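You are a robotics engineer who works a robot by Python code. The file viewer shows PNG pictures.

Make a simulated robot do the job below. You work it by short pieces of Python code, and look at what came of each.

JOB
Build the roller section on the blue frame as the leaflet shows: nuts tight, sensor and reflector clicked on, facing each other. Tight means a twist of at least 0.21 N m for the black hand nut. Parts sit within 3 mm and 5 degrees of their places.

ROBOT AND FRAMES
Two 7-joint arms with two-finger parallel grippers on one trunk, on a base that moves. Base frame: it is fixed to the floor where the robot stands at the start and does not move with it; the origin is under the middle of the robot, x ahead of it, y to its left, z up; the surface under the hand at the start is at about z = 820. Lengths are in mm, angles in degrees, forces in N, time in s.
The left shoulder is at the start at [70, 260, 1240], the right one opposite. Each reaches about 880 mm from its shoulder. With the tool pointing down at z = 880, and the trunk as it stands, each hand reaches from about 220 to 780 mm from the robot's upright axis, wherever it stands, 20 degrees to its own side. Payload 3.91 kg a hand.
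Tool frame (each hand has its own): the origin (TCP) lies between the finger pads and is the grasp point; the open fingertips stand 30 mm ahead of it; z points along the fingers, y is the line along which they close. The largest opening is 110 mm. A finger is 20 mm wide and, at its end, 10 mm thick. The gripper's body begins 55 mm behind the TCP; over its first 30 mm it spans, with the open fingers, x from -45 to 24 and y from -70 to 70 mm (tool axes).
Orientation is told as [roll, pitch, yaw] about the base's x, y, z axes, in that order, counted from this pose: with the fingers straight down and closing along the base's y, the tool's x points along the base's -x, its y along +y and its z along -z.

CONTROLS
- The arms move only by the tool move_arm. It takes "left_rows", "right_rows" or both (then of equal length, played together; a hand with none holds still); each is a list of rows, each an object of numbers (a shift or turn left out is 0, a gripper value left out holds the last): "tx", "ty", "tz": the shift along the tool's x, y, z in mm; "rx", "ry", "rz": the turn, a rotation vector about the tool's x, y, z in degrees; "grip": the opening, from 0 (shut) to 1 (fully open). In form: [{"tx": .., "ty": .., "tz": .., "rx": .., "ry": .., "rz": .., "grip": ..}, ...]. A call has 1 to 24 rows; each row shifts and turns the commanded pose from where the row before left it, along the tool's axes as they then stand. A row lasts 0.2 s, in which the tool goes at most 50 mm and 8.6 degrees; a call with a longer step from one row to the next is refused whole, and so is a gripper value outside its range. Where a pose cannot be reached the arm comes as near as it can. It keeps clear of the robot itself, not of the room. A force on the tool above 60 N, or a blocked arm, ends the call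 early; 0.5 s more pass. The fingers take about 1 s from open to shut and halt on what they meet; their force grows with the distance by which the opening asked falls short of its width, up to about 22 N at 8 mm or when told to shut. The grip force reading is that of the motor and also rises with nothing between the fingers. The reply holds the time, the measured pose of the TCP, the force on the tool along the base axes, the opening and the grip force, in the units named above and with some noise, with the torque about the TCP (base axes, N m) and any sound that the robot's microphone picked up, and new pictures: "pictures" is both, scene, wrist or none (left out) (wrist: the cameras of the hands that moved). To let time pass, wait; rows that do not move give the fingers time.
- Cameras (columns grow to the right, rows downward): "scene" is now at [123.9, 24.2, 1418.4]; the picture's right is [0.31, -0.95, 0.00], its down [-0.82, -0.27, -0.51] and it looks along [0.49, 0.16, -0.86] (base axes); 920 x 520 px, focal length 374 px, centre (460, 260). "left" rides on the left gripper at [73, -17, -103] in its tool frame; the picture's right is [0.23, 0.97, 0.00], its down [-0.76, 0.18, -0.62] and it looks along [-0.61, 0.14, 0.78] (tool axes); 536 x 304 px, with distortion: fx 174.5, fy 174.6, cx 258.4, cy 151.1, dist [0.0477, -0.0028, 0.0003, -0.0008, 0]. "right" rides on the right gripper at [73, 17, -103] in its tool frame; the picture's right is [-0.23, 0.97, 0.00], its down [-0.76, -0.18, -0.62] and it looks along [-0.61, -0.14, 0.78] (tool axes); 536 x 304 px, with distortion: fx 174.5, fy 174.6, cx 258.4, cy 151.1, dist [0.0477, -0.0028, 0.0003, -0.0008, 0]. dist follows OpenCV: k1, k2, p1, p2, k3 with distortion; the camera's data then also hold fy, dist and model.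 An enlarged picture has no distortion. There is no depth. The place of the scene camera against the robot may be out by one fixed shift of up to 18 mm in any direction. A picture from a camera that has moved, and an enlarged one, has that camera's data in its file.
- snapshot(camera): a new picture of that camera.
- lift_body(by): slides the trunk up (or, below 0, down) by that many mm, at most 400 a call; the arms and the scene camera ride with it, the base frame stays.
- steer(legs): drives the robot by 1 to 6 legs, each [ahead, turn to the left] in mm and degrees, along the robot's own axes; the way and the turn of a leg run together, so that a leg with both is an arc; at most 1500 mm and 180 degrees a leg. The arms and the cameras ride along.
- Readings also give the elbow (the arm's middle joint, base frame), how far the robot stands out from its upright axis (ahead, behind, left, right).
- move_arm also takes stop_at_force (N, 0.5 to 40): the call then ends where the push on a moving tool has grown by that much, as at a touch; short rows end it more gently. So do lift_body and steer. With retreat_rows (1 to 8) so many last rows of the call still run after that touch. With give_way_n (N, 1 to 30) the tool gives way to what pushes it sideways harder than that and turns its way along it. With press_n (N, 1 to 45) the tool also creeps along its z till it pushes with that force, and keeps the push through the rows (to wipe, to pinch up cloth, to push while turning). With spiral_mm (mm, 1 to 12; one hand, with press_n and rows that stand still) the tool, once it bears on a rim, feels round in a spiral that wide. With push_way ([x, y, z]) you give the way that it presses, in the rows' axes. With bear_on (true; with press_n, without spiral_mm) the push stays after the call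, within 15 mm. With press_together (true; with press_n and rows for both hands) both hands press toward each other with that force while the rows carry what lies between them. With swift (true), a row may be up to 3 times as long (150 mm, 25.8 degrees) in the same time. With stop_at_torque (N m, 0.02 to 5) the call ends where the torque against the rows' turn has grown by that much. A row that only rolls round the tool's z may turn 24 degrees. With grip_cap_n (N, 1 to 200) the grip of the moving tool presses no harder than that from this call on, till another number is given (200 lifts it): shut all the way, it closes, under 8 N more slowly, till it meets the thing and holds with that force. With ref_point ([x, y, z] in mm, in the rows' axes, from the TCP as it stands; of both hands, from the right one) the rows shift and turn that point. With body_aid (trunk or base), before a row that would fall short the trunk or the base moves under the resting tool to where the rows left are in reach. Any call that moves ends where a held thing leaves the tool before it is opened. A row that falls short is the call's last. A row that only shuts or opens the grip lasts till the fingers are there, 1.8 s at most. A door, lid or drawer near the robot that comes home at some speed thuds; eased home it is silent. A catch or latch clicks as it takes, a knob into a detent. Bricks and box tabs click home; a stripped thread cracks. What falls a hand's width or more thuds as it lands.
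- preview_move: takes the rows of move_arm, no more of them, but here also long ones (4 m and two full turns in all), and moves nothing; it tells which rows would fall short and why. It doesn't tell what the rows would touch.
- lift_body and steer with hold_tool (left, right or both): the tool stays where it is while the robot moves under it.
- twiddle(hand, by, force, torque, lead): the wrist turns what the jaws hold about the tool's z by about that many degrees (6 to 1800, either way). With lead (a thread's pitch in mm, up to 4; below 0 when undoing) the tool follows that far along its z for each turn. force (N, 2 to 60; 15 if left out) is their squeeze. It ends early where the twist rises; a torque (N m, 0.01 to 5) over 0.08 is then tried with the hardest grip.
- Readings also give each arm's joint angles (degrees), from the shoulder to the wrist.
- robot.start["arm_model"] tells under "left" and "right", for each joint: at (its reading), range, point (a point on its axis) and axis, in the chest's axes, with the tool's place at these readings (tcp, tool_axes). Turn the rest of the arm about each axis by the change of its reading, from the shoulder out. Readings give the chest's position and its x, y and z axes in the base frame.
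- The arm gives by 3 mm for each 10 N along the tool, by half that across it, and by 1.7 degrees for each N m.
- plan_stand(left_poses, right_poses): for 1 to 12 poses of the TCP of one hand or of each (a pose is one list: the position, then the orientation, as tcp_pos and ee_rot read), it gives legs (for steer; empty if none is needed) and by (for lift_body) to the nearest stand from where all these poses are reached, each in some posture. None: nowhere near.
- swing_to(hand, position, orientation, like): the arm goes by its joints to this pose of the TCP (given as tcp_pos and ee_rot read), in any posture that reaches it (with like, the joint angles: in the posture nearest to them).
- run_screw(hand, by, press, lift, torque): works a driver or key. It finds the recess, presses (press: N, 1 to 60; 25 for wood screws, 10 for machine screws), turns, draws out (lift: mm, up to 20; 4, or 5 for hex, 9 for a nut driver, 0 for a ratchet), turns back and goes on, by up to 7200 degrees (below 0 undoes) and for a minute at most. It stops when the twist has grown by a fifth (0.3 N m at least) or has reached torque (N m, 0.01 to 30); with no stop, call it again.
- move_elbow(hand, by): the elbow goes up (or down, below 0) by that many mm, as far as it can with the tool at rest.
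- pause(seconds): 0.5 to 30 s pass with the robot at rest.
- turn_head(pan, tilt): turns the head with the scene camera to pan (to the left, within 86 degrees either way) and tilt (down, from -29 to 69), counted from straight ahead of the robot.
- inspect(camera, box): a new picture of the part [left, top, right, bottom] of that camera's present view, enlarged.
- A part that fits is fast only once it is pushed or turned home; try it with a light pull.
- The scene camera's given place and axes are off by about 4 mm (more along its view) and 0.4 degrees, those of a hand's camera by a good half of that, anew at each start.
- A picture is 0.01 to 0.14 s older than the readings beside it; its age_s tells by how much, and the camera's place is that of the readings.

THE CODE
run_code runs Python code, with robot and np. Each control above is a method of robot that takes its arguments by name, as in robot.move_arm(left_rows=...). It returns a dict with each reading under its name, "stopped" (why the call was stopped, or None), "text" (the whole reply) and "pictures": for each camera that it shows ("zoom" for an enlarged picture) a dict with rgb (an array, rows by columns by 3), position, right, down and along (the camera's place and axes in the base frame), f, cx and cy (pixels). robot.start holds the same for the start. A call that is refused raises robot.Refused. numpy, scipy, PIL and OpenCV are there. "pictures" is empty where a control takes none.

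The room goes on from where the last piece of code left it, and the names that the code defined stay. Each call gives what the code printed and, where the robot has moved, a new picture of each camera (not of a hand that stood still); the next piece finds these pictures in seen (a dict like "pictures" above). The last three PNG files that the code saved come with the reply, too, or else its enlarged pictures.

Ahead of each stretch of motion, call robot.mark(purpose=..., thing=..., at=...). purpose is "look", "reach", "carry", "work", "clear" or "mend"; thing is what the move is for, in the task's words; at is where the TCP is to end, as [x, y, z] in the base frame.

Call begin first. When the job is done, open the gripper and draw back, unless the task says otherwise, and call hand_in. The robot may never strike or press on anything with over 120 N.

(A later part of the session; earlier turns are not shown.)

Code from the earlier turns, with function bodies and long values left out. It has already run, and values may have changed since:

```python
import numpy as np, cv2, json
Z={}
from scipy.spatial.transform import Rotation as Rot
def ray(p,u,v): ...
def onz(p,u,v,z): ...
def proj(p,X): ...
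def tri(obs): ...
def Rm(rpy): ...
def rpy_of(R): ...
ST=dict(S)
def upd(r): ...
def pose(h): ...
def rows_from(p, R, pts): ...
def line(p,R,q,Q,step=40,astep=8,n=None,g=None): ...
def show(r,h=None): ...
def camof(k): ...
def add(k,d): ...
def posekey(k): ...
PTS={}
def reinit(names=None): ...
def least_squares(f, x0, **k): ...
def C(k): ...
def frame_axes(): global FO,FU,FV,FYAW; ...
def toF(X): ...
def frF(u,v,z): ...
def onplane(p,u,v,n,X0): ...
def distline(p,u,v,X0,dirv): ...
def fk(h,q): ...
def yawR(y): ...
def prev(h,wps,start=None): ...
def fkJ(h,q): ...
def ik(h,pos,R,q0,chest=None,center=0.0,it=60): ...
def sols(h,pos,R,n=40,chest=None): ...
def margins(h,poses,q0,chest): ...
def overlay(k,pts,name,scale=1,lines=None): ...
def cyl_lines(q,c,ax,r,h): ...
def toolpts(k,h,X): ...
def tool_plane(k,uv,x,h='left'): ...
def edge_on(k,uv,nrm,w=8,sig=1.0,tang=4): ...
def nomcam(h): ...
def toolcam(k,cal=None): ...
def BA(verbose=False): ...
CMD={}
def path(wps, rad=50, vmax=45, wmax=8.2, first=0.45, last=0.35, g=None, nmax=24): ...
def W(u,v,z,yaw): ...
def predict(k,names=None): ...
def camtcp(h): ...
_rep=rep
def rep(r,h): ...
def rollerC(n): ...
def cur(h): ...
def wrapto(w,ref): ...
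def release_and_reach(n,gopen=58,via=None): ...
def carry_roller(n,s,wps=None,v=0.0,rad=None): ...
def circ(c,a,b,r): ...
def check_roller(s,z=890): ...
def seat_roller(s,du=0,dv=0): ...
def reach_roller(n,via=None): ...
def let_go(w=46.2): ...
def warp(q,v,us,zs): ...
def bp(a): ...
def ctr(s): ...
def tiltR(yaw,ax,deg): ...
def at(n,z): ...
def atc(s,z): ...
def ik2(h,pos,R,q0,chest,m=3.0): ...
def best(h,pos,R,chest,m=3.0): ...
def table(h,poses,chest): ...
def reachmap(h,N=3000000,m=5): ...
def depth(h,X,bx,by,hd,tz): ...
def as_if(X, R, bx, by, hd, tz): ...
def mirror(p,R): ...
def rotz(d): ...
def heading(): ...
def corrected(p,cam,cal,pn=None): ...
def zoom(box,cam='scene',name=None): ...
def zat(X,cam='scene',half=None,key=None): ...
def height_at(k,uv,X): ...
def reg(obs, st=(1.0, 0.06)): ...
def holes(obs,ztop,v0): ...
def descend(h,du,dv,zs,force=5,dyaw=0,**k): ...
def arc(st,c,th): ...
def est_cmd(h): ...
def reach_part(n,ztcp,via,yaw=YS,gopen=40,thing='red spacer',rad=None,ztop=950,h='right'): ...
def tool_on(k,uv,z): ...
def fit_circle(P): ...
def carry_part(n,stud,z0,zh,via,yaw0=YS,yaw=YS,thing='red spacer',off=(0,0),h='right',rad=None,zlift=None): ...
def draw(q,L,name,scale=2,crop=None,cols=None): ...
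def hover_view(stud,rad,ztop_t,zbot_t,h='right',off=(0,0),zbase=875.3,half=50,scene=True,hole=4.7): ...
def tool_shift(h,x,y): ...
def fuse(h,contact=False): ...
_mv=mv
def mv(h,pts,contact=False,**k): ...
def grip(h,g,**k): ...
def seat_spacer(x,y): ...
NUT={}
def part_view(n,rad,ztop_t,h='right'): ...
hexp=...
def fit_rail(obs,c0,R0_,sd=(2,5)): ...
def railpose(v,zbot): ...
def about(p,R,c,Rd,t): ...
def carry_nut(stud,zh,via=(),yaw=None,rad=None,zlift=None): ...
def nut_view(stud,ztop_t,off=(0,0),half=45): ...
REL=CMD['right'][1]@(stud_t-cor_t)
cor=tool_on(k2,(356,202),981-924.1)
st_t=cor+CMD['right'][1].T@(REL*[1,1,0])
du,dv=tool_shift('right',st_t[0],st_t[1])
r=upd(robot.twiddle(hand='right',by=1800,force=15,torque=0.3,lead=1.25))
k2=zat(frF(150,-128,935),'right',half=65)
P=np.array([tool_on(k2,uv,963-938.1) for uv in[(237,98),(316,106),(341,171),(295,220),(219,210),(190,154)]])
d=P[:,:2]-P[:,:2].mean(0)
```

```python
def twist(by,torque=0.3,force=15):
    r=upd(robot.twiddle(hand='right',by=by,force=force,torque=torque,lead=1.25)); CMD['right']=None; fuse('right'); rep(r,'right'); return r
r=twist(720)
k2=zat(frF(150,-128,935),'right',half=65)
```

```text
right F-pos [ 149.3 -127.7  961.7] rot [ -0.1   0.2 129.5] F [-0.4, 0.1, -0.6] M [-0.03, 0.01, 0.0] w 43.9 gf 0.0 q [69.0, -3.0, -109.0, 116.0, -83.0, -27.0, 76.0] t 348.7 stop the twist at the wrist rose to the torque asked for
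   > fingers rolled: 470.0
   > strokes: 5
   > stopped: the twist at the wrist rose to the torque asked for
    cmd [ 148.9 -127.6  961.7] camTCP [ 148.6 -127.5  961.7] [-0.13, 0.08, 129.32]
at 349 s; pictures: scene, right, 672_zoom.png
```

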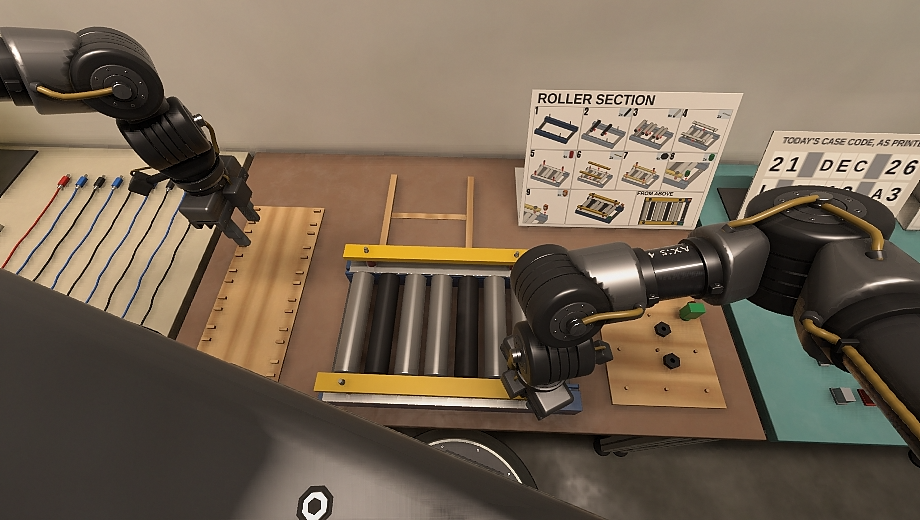

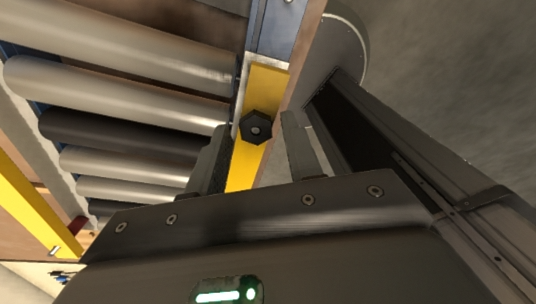

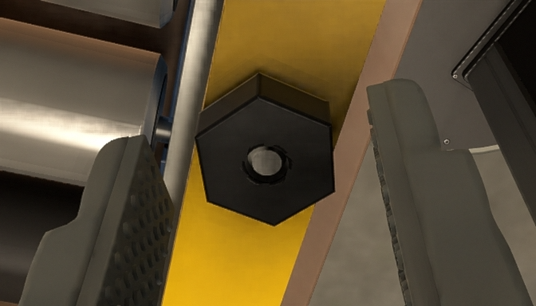

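```python
PEGS=[(u,v) for u in(360.4,435.5,510.6) for v in(-100.5,-25.4,50.2,125.3)]
def nut_yaws(n):
    c_,a=NUT[n]; out=[]
    for Y in(-180+a+30+60*i for i in range(-3,3)):
        ya=np.array([np.cos(np.radians(Y+180)),np.sin(np.radians(Y+180))]); xa=np.array([-ya[1],ya[0]])
        cl=min(np.hypot(max(abs((np.array(p_)-c_)@xa)-10,0),max(abs(abs((np.array(p_)-c_)@ya)-22)-8,0))-3.5 for p_ in PEGS); out.append((round(Y,1),round(cl,1)))
    return out
for n in('nutB','nutC','nutD'): print(n,nut_yaws(n))
def reach_nut(n,Y,z=863.0,via=(),zup=None,rad=None,ref=None):
    w0=wrapto(cur('right'),FYAW+(Y if ref is None else ref)); f0=toF(w0[:3]); f=toF(PTS[n])
    pts=path([w0,W(f0[0],f0[1],zup or f0[2]+32,w0[3]-FYAW)]+list(via)+[W(f[0],f[1],945,Y),W(f[0],f[1],z,Y)],rad=rad or [20]+[70]*len(via)+[50],first=0.3,last=0.2)
    pts=[(p,R,40/110 if i>1 else None) for i,(p,R,_) in enumerate(pts)]
    robot.mark(purpose='reach',thing='black hand nut',at=pts[-1][0].tolist())
    r=mv('right',pts,pictures='both'); rep(r,'right')
    k=zat(PTS[n],'right',half=50); draw(toolcam(k),[hexp((0,0),15.5,0,CMD['right'][0][2]-842.3)],'o1.png',2); return r
p,R=CMD['right']; CMD['right']=(p,R)
e0=rpy_of(R); print(e0)
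r=reach_nut('nutB',-180+NUT['nutB'][1]-30)
```

```text
nutB [(np.float64(-310.2), np.float64(17.4)), (np.float64(-250.2), np.float64(-3.5)), (np.float64(-190.2), np.float64(5.4)), (np.float64(-130.2), np.float64(17.4)), (np.float64(-70.2), np.float64(-3.5)), (np.float64(-10.2), np.float64(5.4))]
nutC [(np.float64(-356.6), np.float64(21.6)), (np.float64(-296.6), np.float64(11.1)), (np.float64(-236.6), np.float64(4.2)), (np.float64(-176.6), np.float64(21.6)), (np.float64(-116.6), np.float64(11.1)), (np.float64(-56.6), np.float64(4.2))]
nutD [(np.float64(-339.2), np.float64(-3.5)), (np.float64(-279.2), np.float64(9.7)), (np.float64(-219.2), np.float64(12.9)), (np.float64(-159.2), np.float64(-3.5)), (np.float64(-99.2), np.float64(9.7)), (np.float64(-39.2), np.float64(12.9))]
[ -0.1   0.1 129.4]
right F-pos [456.8 -48.7 862.6] rot [  -0.1   -0.1 -177.8] F [0.2, -0.3, 0.6] M [-0.03, 0.02, 0.0] w 40.2 gf 0.0 q [74.0, 33.0, -125.0, 90.0, -46.0, -13.0, -42.0] t 351.8 stop None
    cmd [455.5 -48.3 862.8] camTCP [456.4 -48.4 862.6] [-0.22, -0.11, -177.96]
at 352 s; pictures: scene, right, o1.png
```

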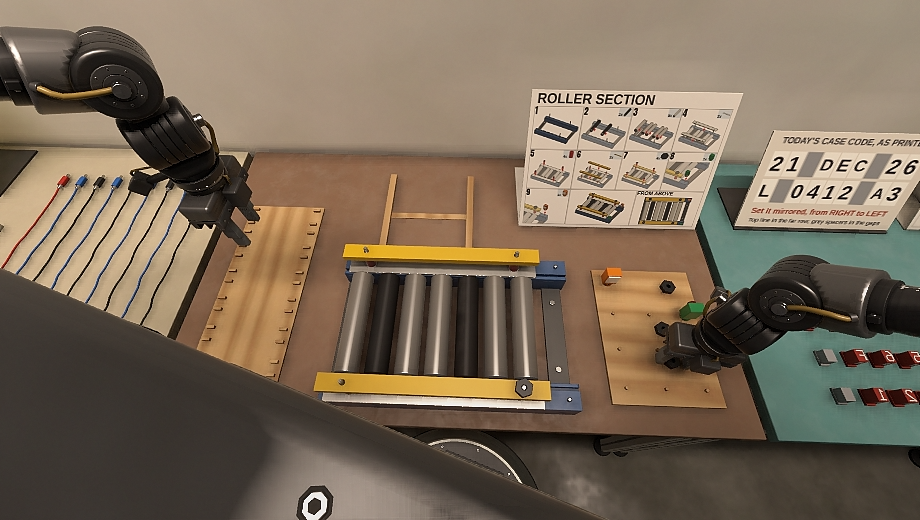

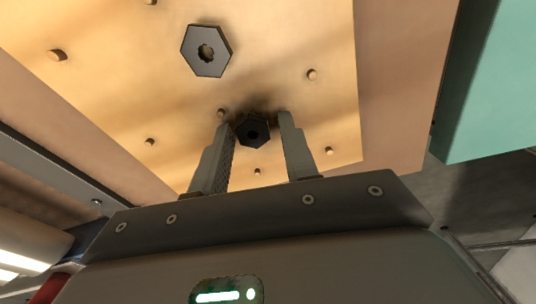

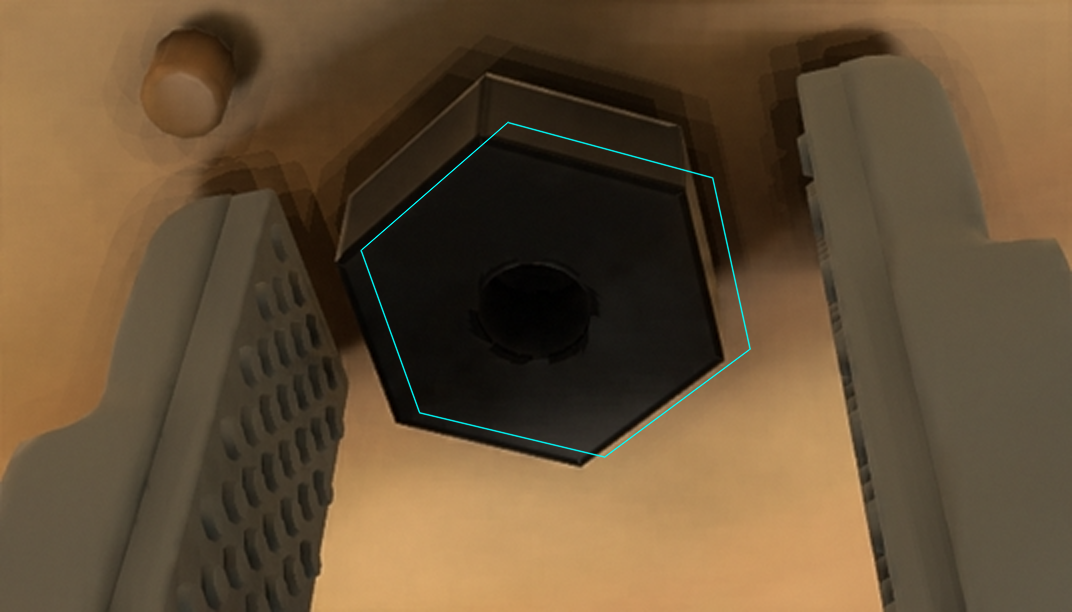

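```python
r=carry_nut('st_fr',1018)
k=nut_view('st_fr',20.4,half=50)
```

```text
grip 28.5 [0.0, -1.1, -0.3] [0.01, 0.01, -0.03]
right F-pos [ 147.4  127.4 1018.6] rot [  -0.2    0.2 -177.8] F [-0.8, 0.2, -1.0] M [0.02, 0.01, 0.0] w 28.5 gf 22.2 q [87.0, -13.0, -116.0, 64.0, -66.0, 8.0, -19.0] t 355.8 stop None
    cmd [ 149.7  127.9 1018.4] camTCP [ 149.7  128.  1020. ] [-0.25, 0.2, -177.96]
stud in tool (by command) [ 0.2  0.5 81.2]
px(2x) per mm x,y: stud tip [[-2.3, -9.1], [9.5, -2.1]] nut top [[-3.1, -10.8], [12.7, -2.5]]
at 356 s; pictures: scene, right, o1.png
```

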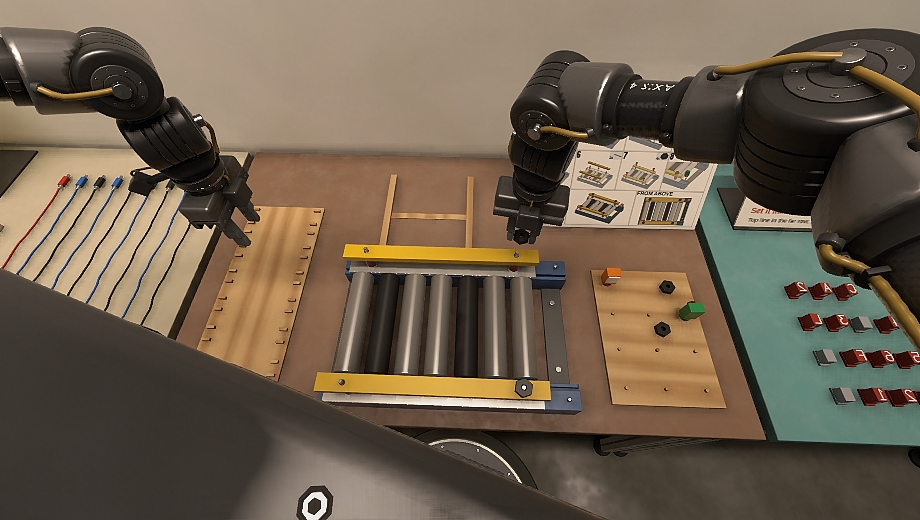

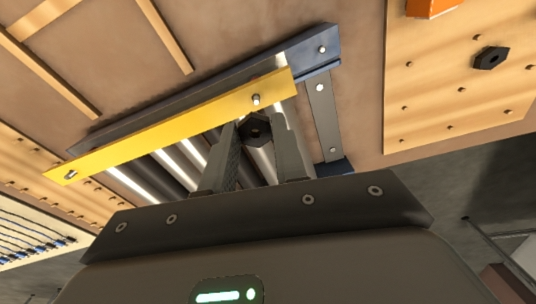

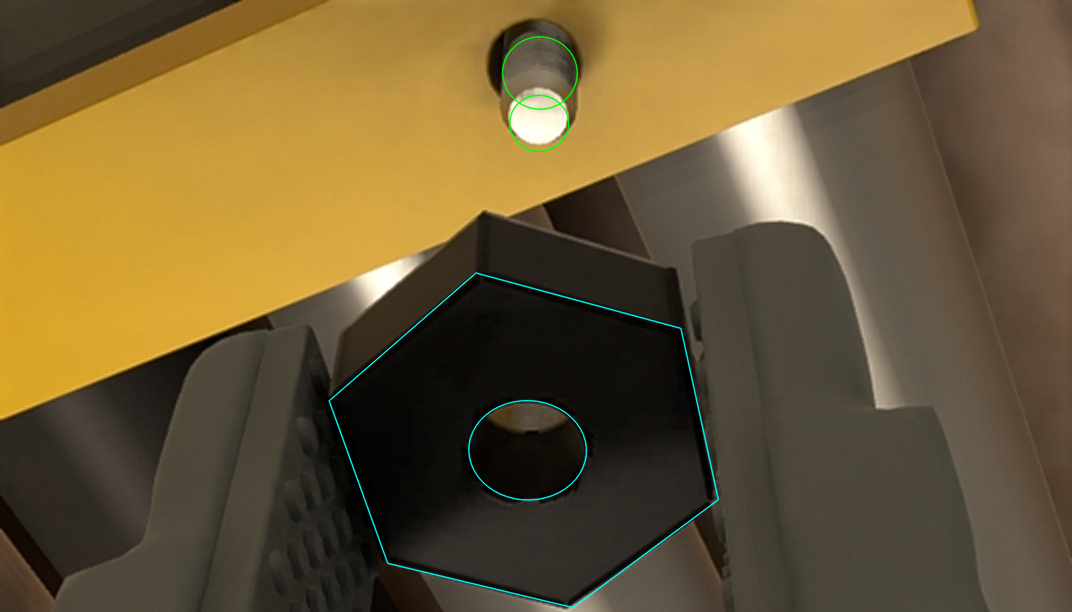

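```python
def set_nut(x,y,zseat):
    du,dv=tool_shift('right',x,y); f=toF(CMD['right'][0])
    robot.mark(purpose='carry',thing='black hand nut',at=frF(f[0]+du,f[1]+dv,zseat).tolist())
    p,R=CMD['right']; r=mv('right',[(frF(f[0]+du,f[1]+dv,z),R,None) for z in(f[2]-10,f[2]-25,zseat+17,zseat+12)])
    r=descend('right',0,0,[zseat+d for d in(10,8,6,4,2,0,-1.5,-3)],force=3,pictures='wrist'); return r
r=set_nut(0.7,0.55,963.7)
k2=zat(PTS['st_fr'],'right',half=65); k3=zat(PTS['st_fr'],half=40)
```

```text
right F-pos [150.6 128.2 963.2] rot [  -0.2    0.2 -177.9] F [-1.0, 0.0, -1.0] M [-0.03, -0.06, -0.02] w 28.0 gf 22.1 q [81.0, -16.0, -120.0, 56.0, -62.0, 8.0, -23.0] t 359.1 stop stopped in row 8 (right hand): the force on the tool changed by as much as was asked; the commanded pose now lies on the row's line, as far along as the tool got
   > stopped in row 8 (right hand): the force on the tool changed by as much as was asked; the commanded pose now lies on the row's line, as far along as the tool got
    cmd [150.3 128.1 963.1] camTCP [150.1 127.6 963. ] [-0.19, 0.16, -178.12]
at 359 s; pictures: scene, right, 697_zoom.png, 699_zoom.png
```

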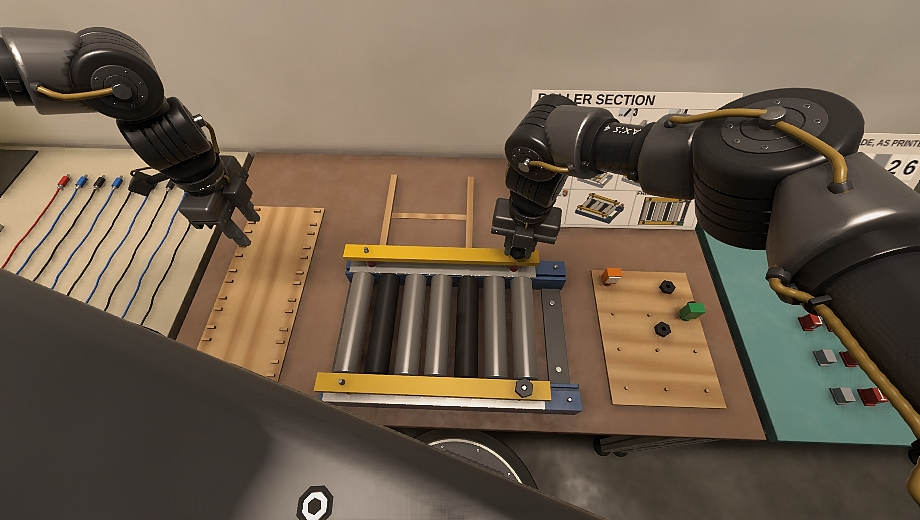

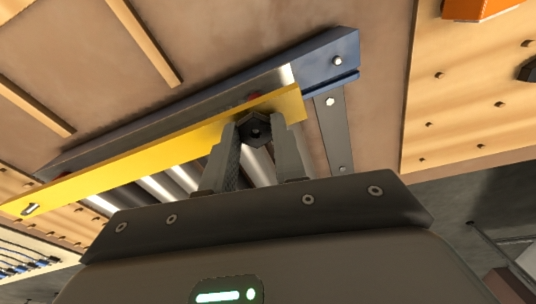

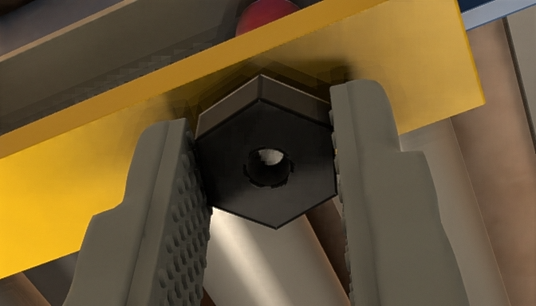

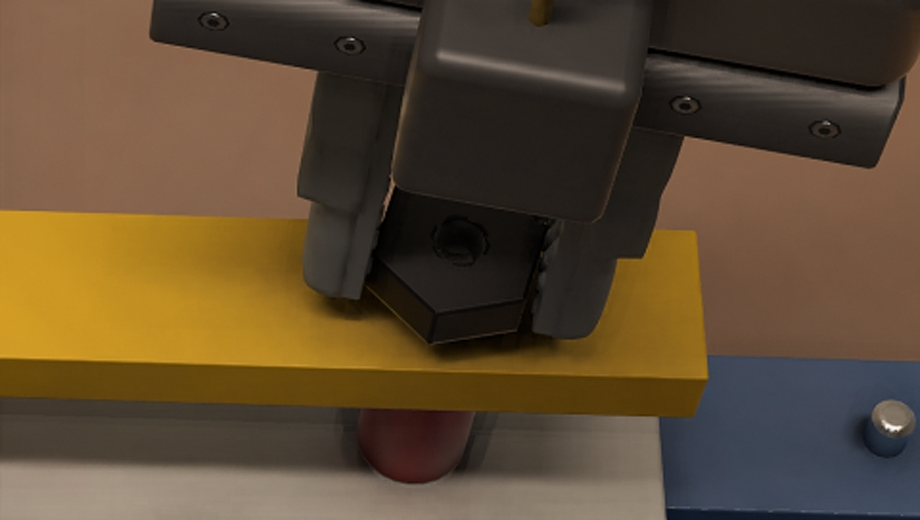

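```python
def run_nut(at_):
    robot.mark(purpose='work',thing='black hand nut',at=at_)
    tot=0
    for i in range(3):
        r=twist(1800 if i==0 else 720); tot+=r['fingers rolled']
        if r['stopped']: break
    print('total',tot); return r
r=run_nut(frF(150,128,958.5).tolist())
k2=zat(PTS['st_fr'],'right',half=65); k3=zat(PTS['st_fr'],half=40)
```

```text
right F-pos [149.9 127.4 957. ] rot [ -0.6   0.3 -34.7] F [-0.4, -0.7, 0.7] M [0.01, 0.02, 0.0] w 44.2 gf 0.0 q [65.0, -14.0, -74.0, 40.0, -84.0, -32.0, 167.0] t 424.6 stop None
   > fingers rolled: 719.0
   > strokes: 10
    cmd [150.9 127.4 957.4] camTCP [151.9 127.4 957.8] [-0.6, 0.47, -34.75]
right F-pos [150.8 127.4 953.7] rot [ -0.5   1.  -35.2] F [0.5, -1.1, 1.0] M [-0.01, 0.01, 0.01] w 44.1 gf 0.1 q [64.0, -14.0, -73.0, 39.0, -84.0, -32.0, 167.0] t 483.5 stop None
   > fingers rolled: 378.0
   > strokes: 9
    cmd [151.  127.5 954.7] camTCP [151.2 127.6 955.8] [-0.55, 0.96, -35.27]
right F-pos [149.9 127.6 955. ] rot [  0.3  -1.6 154.3] F [0.2, -0.5, -0.1] M [-0.01, -0.02, 0.0] w 105.4 gf 0.1 q [73.0, -15.0, -100.0, 44.0, -75.0, -7.0, -10.0] t 543.8 stop the twist at the wrist rose to the torque asked for
   > fingers rolled: 405.0
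   > strokes: 5
   > stopped: the twist at the wrist rose to the torque asked for
    cmd [150.5 127.9 955.1] camTCP [151.  128.2 955.2] [0.39, -1.5, 154.13]
total 1502.0
at 544 s; pictures: scene, right, 711_zoom.png, 713_zoom.png
```

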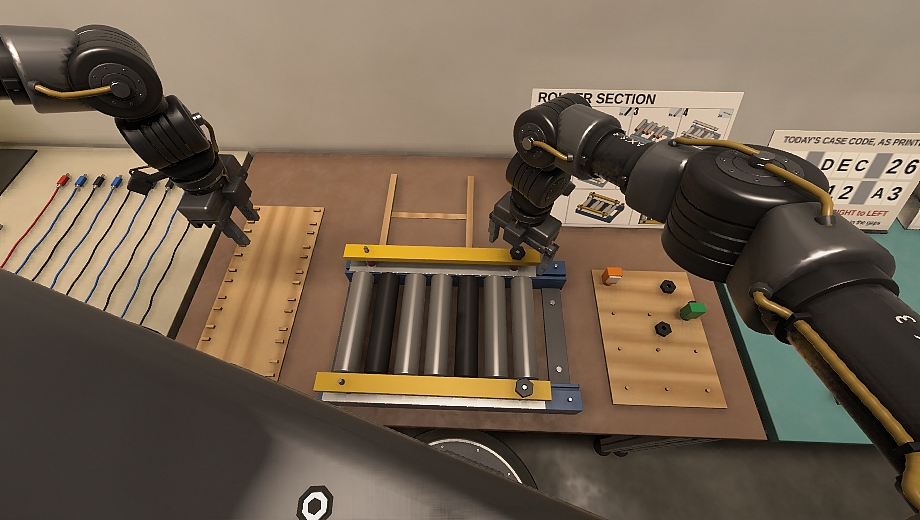

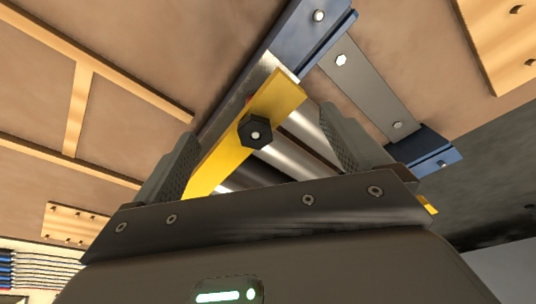

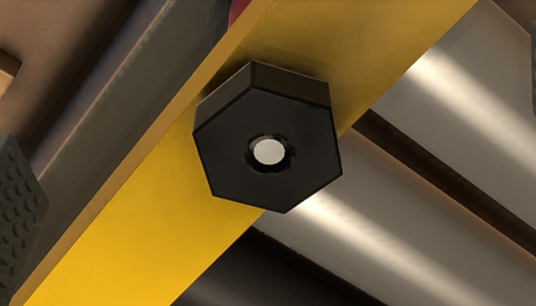

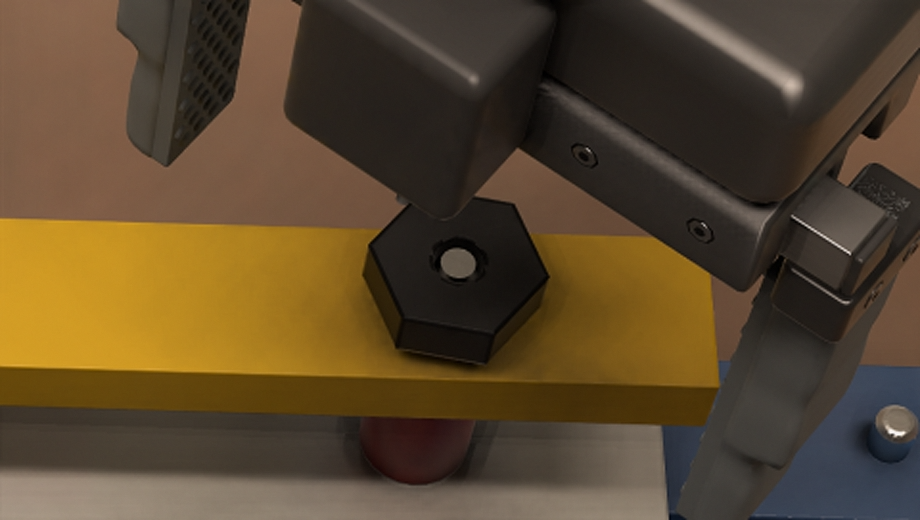

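```python
def hex_world(k,uvs,ztop=938.1):
    P=np.array([toF(onz(C(k),*uv,ztop)) for uv in uvs])[:,:2]; d=P-P.mean(0)
    return P.mean(0),np.degrees(np.angle(np.sum(np.exp(6j*np.arctan2(d[:,1],d[:,0])))))/6,np.linalg.norm(d,axis=1)
print(hex_world(k2,[(254,87),(331,107),(343,175),(286,214),(213,194),(193,131)]),toF(onz(C(k2),269,152,937.2)))
print(toF(onz(C(k3),458,263,937.2)),[toF(onz(C(k3),*uv,938.1)) for uv in[(513,204),(550,277),(494,334),(402,319),(366,245)]])
print(r['text'][-400:])
```

```text
(array([151.1, 127.6]), np.float64(-10.468906328524325), array([15. , 15.4, 15.5, 15.6, 15.3, 15.5])) [150.8 127.6 937.2]
[150.1 128.2 937.2] [array([159.9, 139.9, 938.1]), array([165.5, 125.4, 938.1]), array([155.4, 113.9, 938.1]), array([140.1, 116.3, 938.1]), array([134.5, 130.7, 938.1])]
ow: [394.4, -173.9, 1288.4]
trunk travel left (down, up): [-911.0, 29.0]
robot x, y, heading: [2.8, 3.8, -6.3]
stands out: [620.0, 284.0, 699.0, 329.0]
chest position: [0.2, 4.2, 1400.3]
chest axes: [[0.9944, -0.1054, -0.0001], [0.1054, 0.9944, -0.0004], [0.0002, 0.0004, 1.0]]
head pan, tilt: [19.9, 60.0]
fingers rolled: 405.0
strokes: 5
stopped: the twist at the wrist rose to the torque asked for
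at 544 s; pictures: none, as the robot has not moved
```

```python
import inspect as _i
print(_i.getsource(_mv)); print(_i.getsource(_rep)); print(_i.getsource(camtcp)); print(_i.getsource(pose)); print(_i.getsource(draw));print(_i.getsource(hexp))
print({k:v for k,v in ST.items() if k!='text'})
s=robot.snapshot(camera='right')
from PIL import Image
Image.fromarray(s['pictures']['right']['rgb']).resize((1072,608)).save('a.png')
k=zat(frF(150.3,128,935),'right',half=60)
Image.fromarray(Z[k]['rgb']).save('b.png')
s=robot.snapshot(camera='scene'); Image.fromarray(s['pictures']['scene']['rgb']).save('c.png')
print(CMD['right'])
```

```text
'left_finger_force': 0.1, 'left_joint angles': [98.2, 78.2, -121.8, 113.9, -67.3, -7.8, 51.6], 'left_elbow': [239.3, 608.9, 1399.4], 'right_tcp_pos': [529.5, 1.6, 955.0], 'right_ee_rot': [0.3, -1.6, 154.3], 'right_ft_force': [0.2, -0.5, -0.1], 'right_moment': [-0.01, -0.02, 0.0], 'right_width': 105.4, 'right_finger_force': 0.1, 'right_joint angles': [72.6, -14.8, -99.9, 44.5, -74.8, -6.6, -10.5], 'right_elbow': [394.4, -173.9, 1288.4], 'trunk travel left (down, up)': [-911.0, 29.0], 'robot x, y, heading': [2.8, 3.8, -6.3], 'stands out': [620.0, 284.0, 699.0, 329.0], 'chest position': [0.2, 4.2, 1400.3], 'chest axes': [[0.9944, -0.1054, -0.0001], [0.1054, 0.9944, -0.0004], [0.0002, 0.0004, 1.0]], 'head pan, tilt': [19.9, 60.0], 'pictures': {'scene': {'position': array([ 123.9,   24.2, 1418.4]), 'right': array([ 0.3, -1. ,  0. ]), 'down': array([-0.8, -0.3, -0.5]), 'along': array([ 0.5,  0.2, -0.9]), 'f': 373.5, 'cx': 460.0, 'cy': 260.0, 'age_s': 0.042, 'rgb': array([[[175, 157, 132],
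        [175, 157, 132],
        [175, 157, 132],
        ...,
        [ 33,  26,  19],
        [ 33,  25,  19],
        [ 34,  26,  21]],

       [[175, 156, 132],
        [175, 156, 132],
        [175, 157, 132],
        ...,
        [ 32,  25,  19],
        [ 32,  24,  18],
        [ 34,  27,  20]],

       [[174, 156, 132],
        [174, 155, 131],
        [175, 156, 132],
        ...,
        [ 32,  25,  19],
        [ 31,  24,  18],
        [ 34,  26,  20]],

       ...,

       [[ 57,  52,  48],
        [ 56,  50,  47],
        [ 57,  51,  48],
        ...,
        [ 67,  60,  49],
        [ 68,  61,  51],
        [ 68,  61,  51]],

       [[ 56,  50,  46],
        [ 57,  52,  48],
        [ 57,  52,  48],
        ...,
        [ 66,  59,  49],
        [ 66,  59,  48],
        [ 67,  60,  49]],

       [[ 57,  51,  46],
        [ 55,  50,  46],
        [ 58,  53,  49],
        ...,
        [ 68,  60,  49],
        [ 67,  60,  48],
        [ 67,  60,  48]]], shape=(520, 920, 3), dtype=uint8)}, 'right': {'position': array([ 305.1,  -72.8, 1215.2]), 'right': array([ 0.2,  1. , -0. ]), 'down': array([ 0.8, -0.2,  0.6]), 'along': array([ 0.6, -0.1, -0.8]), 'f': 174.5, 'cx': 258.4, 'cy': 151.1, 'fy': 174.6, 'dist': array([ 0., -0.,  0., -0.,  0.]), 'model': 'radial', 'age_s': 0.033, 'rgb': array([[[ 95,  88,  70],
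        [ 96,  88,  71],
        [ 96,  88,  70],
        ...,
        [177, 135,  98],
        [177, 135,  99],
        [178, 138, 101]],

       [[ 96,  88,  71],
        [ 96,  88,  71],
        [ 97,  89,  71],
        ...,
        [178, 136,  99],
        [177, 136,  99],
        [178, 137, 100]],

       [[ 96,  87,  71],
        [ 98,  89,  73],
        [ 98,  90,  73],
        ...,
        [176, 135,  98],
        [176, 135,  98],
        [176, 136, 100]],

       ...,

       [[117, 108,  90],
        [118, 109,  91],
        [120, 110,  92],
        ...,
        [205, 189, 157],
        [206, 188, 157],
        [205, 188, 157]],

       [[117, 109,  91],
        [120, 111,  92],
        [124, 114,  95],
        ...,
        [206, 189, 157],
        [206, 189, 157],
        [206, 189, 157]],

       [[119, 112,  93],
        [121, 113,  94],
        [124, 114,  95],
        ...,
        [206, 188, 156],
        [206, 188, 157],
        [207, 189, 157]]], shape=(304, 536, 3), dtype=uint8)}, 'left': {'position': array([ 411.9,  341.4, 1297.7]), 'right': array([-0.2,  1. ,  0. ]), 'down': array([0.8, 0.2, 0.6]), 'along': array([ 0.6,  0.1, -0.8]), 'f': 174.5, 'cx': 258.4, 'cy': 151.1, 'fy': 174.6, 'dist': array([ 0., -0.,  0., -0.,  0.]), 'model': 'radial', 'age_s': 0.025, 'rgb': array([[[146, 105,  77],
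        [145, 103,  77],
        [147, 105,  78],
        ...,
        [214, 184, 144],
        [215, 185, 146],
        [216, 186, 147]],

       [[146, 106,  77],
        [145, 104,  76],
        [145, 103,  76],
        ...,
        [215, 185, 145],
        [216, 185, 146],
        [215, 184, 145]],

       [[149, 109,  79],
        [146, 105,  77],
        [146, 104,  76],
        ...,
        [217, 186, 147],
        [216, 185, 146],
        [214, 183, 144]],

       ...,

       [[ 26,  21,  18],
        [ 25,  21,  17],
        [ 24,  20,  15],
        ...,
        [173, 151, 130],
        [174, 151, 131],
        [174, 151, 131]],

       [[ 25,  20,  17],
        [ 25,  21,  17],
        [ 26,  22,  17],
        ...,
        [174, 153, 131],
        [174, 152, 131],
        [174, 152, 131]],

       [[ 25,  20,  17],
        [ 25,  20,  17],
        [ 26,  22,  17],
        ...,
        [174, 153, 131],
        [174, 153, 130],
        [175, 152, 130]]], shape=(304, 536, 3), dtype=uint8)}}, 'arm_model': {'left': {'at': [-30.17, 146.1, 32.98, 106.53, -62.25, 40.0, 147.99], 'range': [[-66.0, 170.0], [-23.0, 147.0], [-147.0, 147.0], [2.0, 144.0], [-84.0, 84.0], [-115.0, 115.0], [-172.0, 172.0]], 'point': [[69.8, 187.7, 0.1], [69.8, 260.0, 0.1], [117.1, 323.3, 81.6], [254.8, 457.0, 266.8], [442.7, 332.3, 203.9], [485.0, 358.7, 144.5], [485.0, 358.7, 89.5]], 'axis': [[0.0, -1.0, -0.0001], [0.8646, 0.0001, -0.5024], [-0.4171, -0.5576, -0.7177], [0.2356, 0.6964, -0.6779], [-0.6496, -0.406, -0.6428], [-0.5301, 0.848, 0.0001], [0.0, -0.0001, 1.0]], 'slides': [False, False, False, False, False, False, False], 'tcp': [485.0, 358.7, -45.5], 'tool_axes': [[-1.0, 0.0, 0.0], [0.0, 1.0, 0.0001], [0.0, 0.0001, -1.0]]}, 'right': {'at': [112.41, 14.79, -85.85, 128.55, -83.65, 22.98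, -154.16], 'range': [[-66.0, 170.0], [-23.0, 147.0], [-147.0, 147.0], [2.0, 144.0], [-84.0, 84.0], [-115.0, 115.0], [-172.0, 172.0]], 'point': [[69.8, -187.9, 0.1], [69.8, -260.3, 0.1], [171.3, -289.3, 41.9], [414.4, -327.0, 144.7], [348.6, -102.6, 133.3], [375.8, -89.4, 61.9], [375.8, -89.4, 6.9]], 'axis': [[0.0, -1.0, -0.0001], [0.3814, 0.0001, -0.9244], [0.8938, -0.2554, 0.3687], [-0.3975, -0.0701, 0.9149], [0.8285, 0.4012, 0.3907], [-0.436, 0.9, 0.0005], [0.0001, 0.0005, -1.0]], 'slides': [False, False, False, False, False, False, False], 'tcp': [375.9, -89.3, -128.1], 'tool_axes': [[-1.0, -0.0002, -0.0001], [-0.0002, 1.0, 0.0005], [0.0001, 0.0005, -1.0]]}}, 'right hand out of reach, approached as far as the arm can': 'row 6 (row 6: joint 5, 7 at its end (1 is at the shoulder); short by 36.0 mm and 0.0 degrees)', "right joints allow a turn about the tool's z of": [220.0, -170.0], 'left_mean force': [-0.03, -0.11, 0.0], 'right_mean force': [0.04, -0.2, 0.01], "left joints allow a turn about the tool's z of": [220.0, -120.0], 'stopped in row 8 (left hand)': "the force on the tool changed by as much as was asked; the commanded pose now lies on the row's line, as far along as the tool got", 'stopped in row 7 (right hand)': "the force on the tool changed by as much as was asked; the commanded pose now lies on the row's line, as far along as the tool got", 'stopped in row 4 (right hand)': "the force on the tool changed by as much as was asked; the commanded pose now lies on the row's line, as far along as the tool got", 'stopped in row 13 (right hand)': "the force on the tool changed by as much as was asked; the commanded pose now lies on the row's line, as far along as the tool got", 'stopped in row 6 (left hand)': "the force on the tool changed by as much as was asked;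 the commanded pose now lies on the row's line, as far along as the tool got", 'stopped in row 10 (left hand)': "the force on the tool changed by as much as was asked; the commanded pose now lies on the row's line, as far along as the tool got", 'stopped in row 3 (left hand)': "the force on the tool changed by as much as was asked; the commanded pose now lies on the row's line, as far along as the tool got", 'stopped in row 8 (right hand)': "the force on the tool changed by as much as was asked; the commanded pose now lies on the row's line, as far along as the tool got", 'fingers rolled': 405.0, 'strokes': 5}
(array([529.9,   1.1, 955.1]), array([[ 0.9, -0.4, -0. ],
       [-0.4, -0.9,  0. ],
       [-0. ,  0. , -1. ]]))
at 544 s; pictures: a.png, b.png, c.png
```

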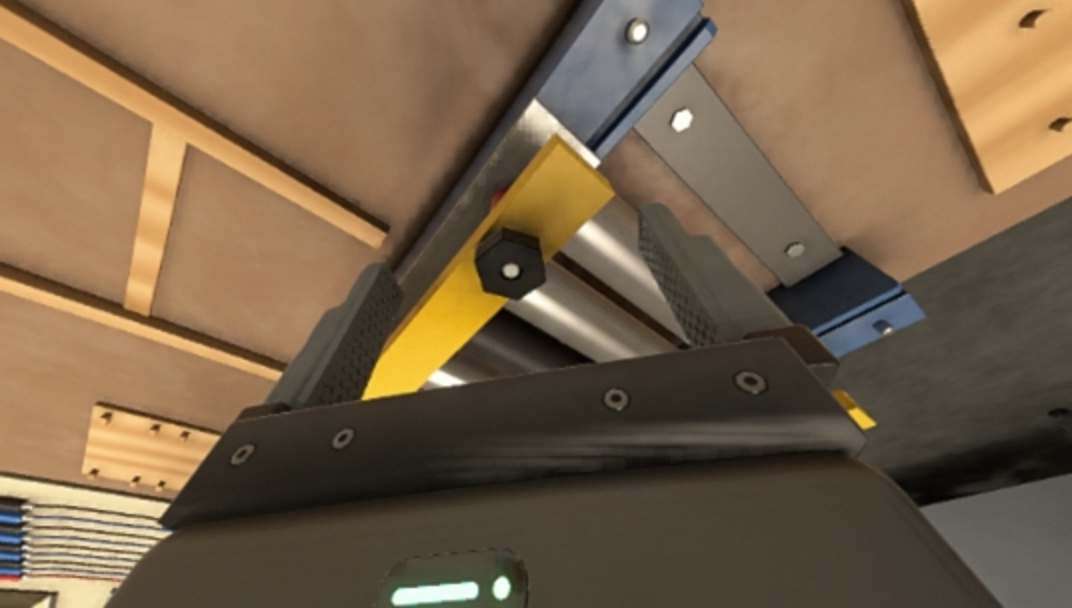

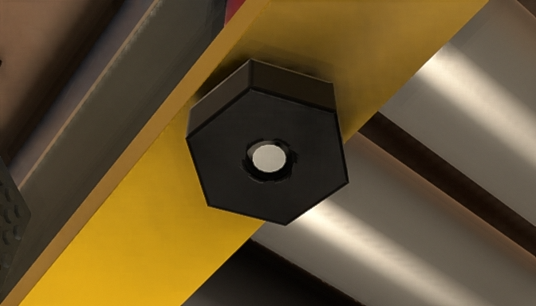

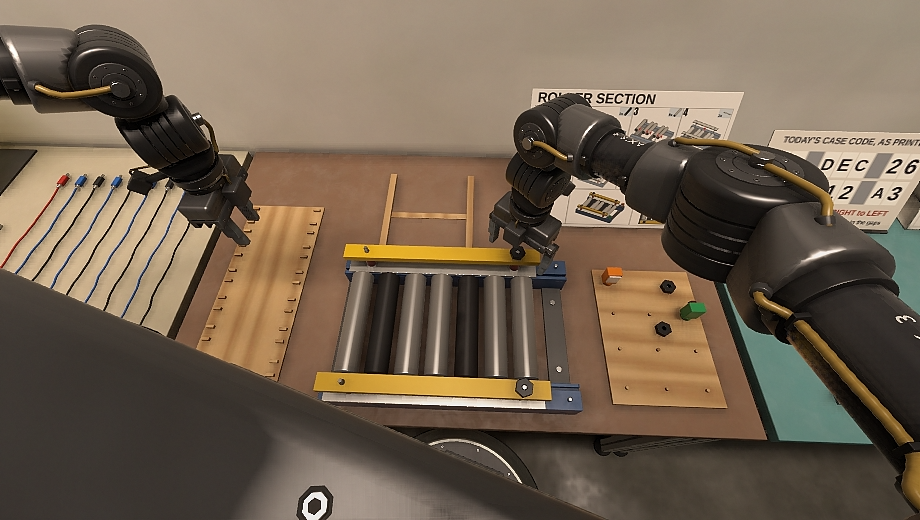

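```python
print(toF(CMD['right'][0]), rpy_of(CMD['right'][1]))
print(camtcp('right')[0],toF(camtcp('right')[0]),rpy_of(camtcp('right')[1]))
print({k:np.round(toF(v),1).tolist() for k,v in PTS.items()})
print(NUT)
k=zat(frF(150.3,128,935),'right',half=45); Image.fromarray(Z[k]['rgb']).resize((1072,608),Image.LANCZOS).save('b.png'); print(k,Z[k]['rgb'].shape)
```

```text
[150.5 127.9 955.1] [  0.3  -1.5 154.2]
[530.3   0.7 955.2] [151.  128.2 955.2] [  0.4  -1.5 154.1]
{'b_nol': [-204.7, -149.9, 820.7], 'b_nor': [260.0, -149.8, 820.7], 'bd_fl': [330.6, 154.1, 828.4], 'bd_fr': [539.7, 154.5, 828.4], 'bolt_fl': [-185.7, 70.7, 831.5], 'bolt_fr': [235.3, 70.3, 831.5], 'bolt_nl': [-185.4, -69.9, 831.5], 'bolt_nr': [235.4, -70.1, 831.5], 'c_fil': [-204.5, 117.1, 870.3], 'c_fir': [259.8, 117.3, 870.3], 'c_fol': [-204.9, 149.9, 870.3], 'c_for': [260.2, 149.9, 870.3], 'c_nil': [-205.1, -117.3, 870.3], 'c_nir': [259.9, -117.5, 870.3], 'c_nol': [-204.7, -149.9, 870.3], 'c_nor': [259.9, -149.8, 870.3], 'g1l': [33.7, 222.4, 838.8], 'g1r': [333.6, 225.9, 827.1], 'g2l': [-270.0, 404.3, 837.5], 'g2r': [30.3, 404.4, 837.5], 'nutA': [383.3, -84.9, 842.3], 'nutB': [454.4, -48.0, 842.3], 'nutC': [452.5, 16.2, 842.2], 'nutD': [485.2, 112.4, 842.3], 'peg_f': [238.0, 132.9, 879.1], 'peg_n': [237.9, -133.5, 879.0], 'pg1': [360.4, -100.5, 832.9], 'pg2': [360.4, -25.4, 832.9], 'pg3': [435.5, -25.3, 832.9], 'pg4': [510.5, -25.4, 832.9], 'pg5': [510.8, -100.4, 832.9], 'pg6': [360.4, 50.2, 833.0], 'pg7': [435.7, 50.4, 832.9], 'r1': [-280.1, -119.8, 847.8], 'r2': [-280.3, -53.5, 847.8], 'r3': [-280.7, 12.8, 847.8], 'r4': [-280.5, 79.2, 847.7], 'r5': [-280.4, 144.8, 847.8], 'r6': [-280.8, 210.8, 847.8], 'r7': [-280.4, 277.0, 847.8], 'sp1': [435.8, -100.0, 863.0], 'sp2': [510.2, -84.8, 863.0], 'sp3': [386.1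, 38.3, 863.0], 'sp4': [428.3, 95.3, 863.0], 'st_fl': [-150.1, 128.4, 937.3], 'st_fr': [150.2, 127.9, 937.2], 'st_nl': [-150.3, -128.2, 937.2], 'st_nr': [150.2, -128.1, 937.2], 'y1l': [-197.4, 302.4, 846.5], 'y1r': [102.5, 287.3, 846.5], 'y2l': [-289.8, 465.7, 834.5], 'y2r': [10.4, 460.7, 834.5], 'y2_c': [55.4, 474.7, 834.5], 'y1_c': [147.8, 300.1, 846.4], 'g1_d': [375.4, 200.5, 830.5], 'y2_a': [-334.8, 451.6, 834.5], 'g1_b': [-11.2, 242.7, 841.5], 'g2_d': [75.2, 382.4, 837.5], 'g1_a': [-10.9, 200.7, 839.9], 'y1_b': [-241.5, 319.9, 846.4], 'y2_d': [56.1, 444.6, 834.5], 'g2_c': [74.9, 426.2, 837.5], 'y1_a': [-242.9, 290.1, 846.5], 'g2_b': [-315.1, 426.2, 837.5], 'g2_a': [-314.8, 382.1, 837.5], 'y1_d': [146.3, 270.3, 846.4], 'y2_b': [-334.0, 481.4, 834.6], 'g1_c': [378.3, 248.4, 825.1]}
{'nutA': (array([383.1, -84.9]), np.float64(-20.22196280023376)), 'nutB': (array([454.3, -48. ]), np.float64(19.844279479792885)), 'nutC': (array([452.2,  16.1]), np.float64(-26.59551543770991)), 'nutD': (array([485. , 112.3]), np.float64(-9.167011356733788))}
r122 (306, 536, 3)
at 544 s; pictures: b.png
```

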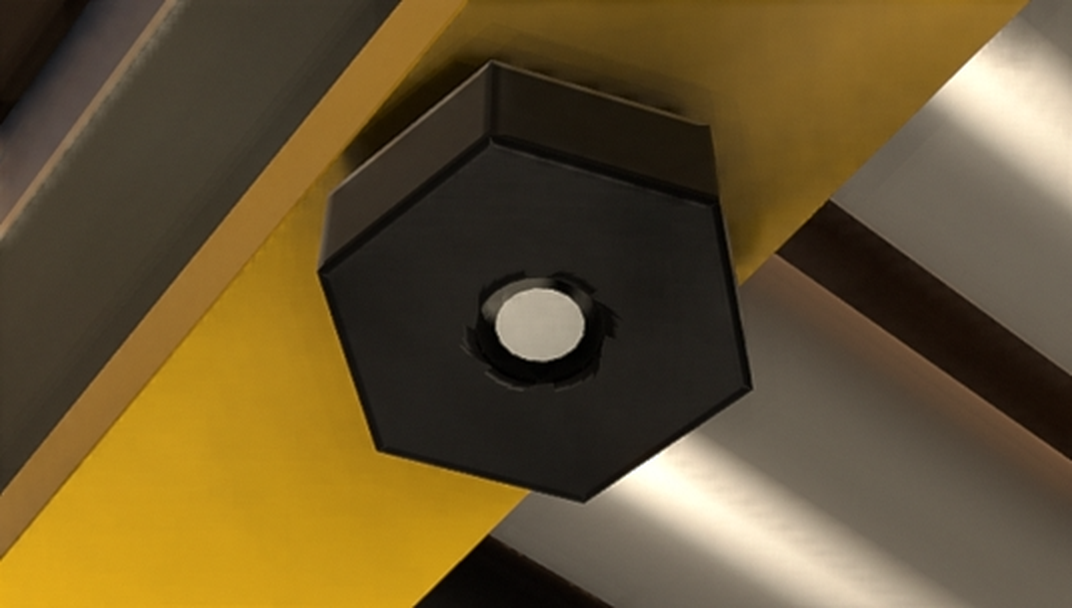

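```python
uvs=np.array([(491,137),(718,203),(751,388),(585,502),(377,450),(319,271)])/2*[1,306/304]
c_,a_,rr=hex_world('r122',uvs); print(c_,a_,rr)
Yg=-180+a_+30-60
cu,cv=(c_+np.array([150.9,127.6]))/2
print(Yg,cu,cv)
p1=frF(cu,cv,958.3); R1=Rm([0,0,FYAW+Yg])
print(rpy_of(R1))
rows=rows_from(*CMD['right'],[(p1,R1,45/110)])
print(rows)
pv=robot.preview_move(right_rows=rows+[dict(rz=20)]*3); print(pv['text'])
```

```text
[150.9 127.6] -10.088204457904094 [15.3 15.3 15.4 15.4 15.4 15.4]
-220.08820445790408 150.8818308148302 127.58522632941285
[  0.    0.  152.1]
[{'tx': -0.0842417125013655, 'ty': 0.5297903318041866, 'tz': -3.1821035827113087, 'rx': 0.3742458606946194, 'ry': 1.5415037261770006, 'rz': 2.117111879318837, 'grip': 0.4090909090909091}]
every row is in reach
at 544 s; pictures: scene
```

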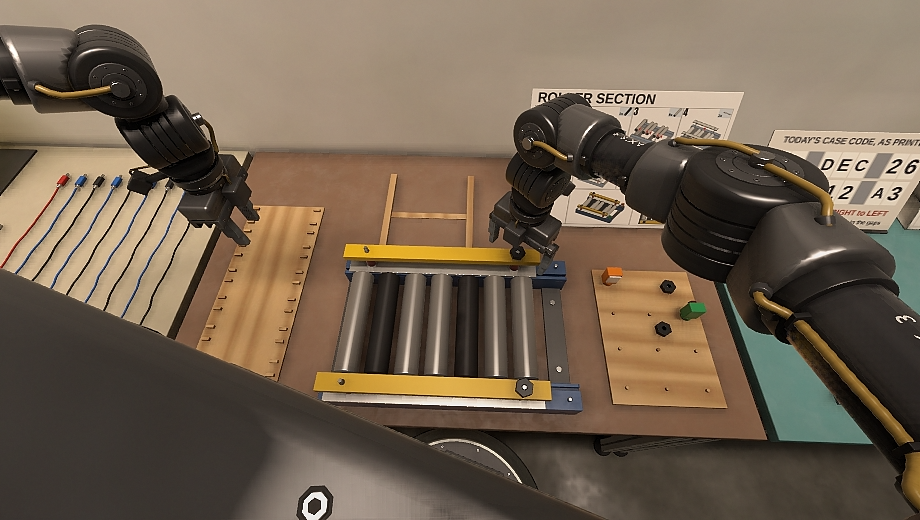

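```python
robot.mark(purpose='reach',thing='black hand nut',at=p1.tolist())
r=mv('right',[(p1,R1,45/110),(p1,R1,0)],check=False,pictures='wrist'); rep(r,'right')
M0=np.array(r['right_moment']); print(r['text'])
```

```text
right F-pos [149.3 128.  958.3] rot [ -0.2   0.3 152.3] F [1.5, 0.2, -0.2] M [-0.11, 0.1, 0.03] w 28.7 gf 22.1 q [73.0, -14.0, -99.0, 48.0, -75.0, -10.0, -6.0] t 545.1 stop None
    cmd [150.5 128.2 958.3] camTCP [150.9 129.7 958.5] [-0.18, 0.22, 152.32]
time: 545.1
left_tcp_pos: [410.5, 475.1, 1038.6]
left_ee_rot: [0.0, 0.0, -78.0]
left_ft_force: [0.3, -0.3, 0.8]
left_moment: [-0.03, 0.03, -0.02]
left_width: 41.3
left_finger_force: 0.1
left_joint angles: [98.2, 78.2, -121.8, 113.9, -67.3, -7.8, 51.6]
left_elbow: [239.3, 608.9, 1399.4]
right_tcp_pos: [529.8, 2.3, 958.3]
right_ee_rot: [-0.2, 0.3, 152.3]
right_ft_force: [1.5, 0.2, -0.2]
right_moment: [-0.11, 0.1, 0.03]
right_width: 28.7
right_finger_force: 22.1
right_joint angles: [72.7, -13.6, -99.0, 48.2, -74.9, -9.5, -6.5]
right_elbow: [396.3, -178.9, 1290.3]
right joints allow a turn about the tool's z of: [190.0, -200.0]
trunk travel left (down, up): [-911.0, 29.0]
robot x, y, heading: [2.8, 3.8, -6.3]
stands out: [615.0, 284.0, 699.0, 329.0]
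chest position: [1.4, 5.1, 1401.3]
chest axes: [[0.9944, -0.1054, -0.0005], [0.1054, 0.9944, -0.0002], [0.0005, 0.0001, 1.0]]
head pan, tilt: [19.9, 60.0]
at 545 s; pictures: scene, right
```

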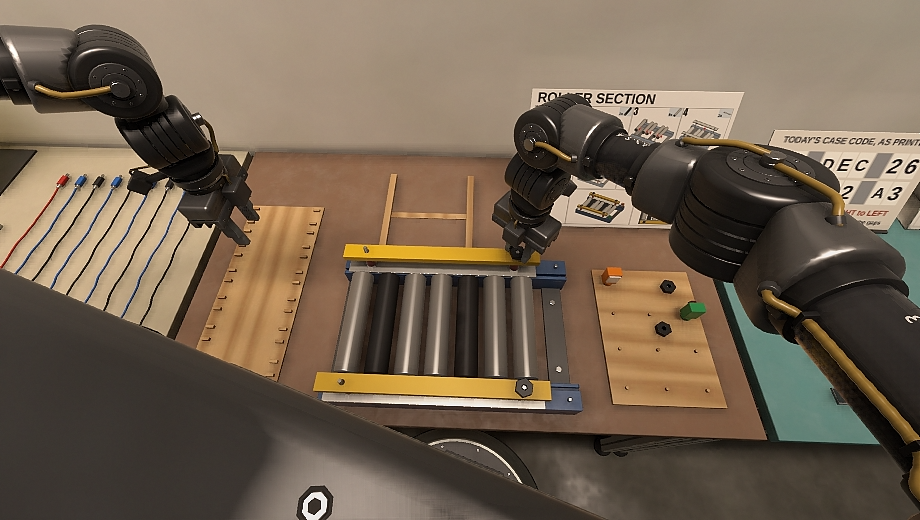

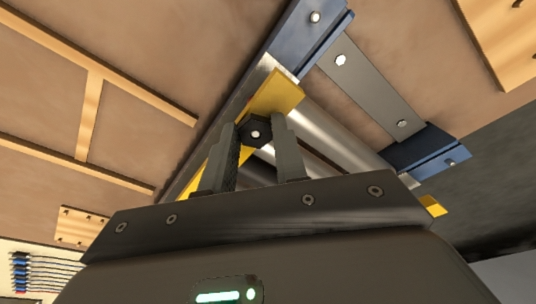

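```python
def turn(h,degs,torque,lead=1.25,**k):
    p,R=CMD[h]; rows=[dict(rz=float(d),tz=float(d*lead/360)) for d in degs]
    y0=ST[h+'_ee_rot'][2]; q0=ST[h+'_joint angles'][6]
    r=upd(robot.move_arm(**{h+'_rows':rows},stop_at_torque=torque,**k))
    tot=sum(degs)
    if r['stopped'] or 'out of reach' in r['text']:
        y1=r[h+'_ee_rot'][2]; dq=r[h+'_joint angles'][6]-q0
        d=(y0-y1); tot=d+360*round((dq-d)/360)
    CMD[h]=(p+R[:,2]*tot*lead/360,R@Rot.from_rotvec([0,0,tot],degrees=True).as_matrix())
    rep(r,h); print('    turned',round(tot,1)); return r,tot
k0=zat(frF(150.3,128,935),'right',half=45)
robot.mark(purpose='work',thing='black hand nut',at=CMD['right'][0].tolist())
r,t=turn('right',[1.5]*20,0.25)
k1=zat(frF(150.3,128,935),'right',half=45)
Image.fromarray(np.vstack([Z[k0]['rgb'],Z[k1]['rgb']])).save('b.png')
```

```text
right F-pos [148.9 127.7 958.3] rot [ -0.2   0.3 151.9] F [-1.1, -0.3, 0.8] M [0.02, -0.03, 0.02] w 29.1 gf 21.5 q [73.0, -14.0, -99.0, 48.0, -75.0, -10.0, -6.0] t 546.0 stop stopped in row 3 (right hand): the torque grew by the amount asked; the commanded pose is now the measured one
   > stopped in row 3 (right hand): the torque grew by the amount asked; the commanded pose is now the measured one
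    cmd [150.5 128.2 958.3] camTCP [151.3 129.3 957.6] [-0.13, 0.29, 151.61]
    turned 0.4
at 546 s; pictures: scene, b.png
```

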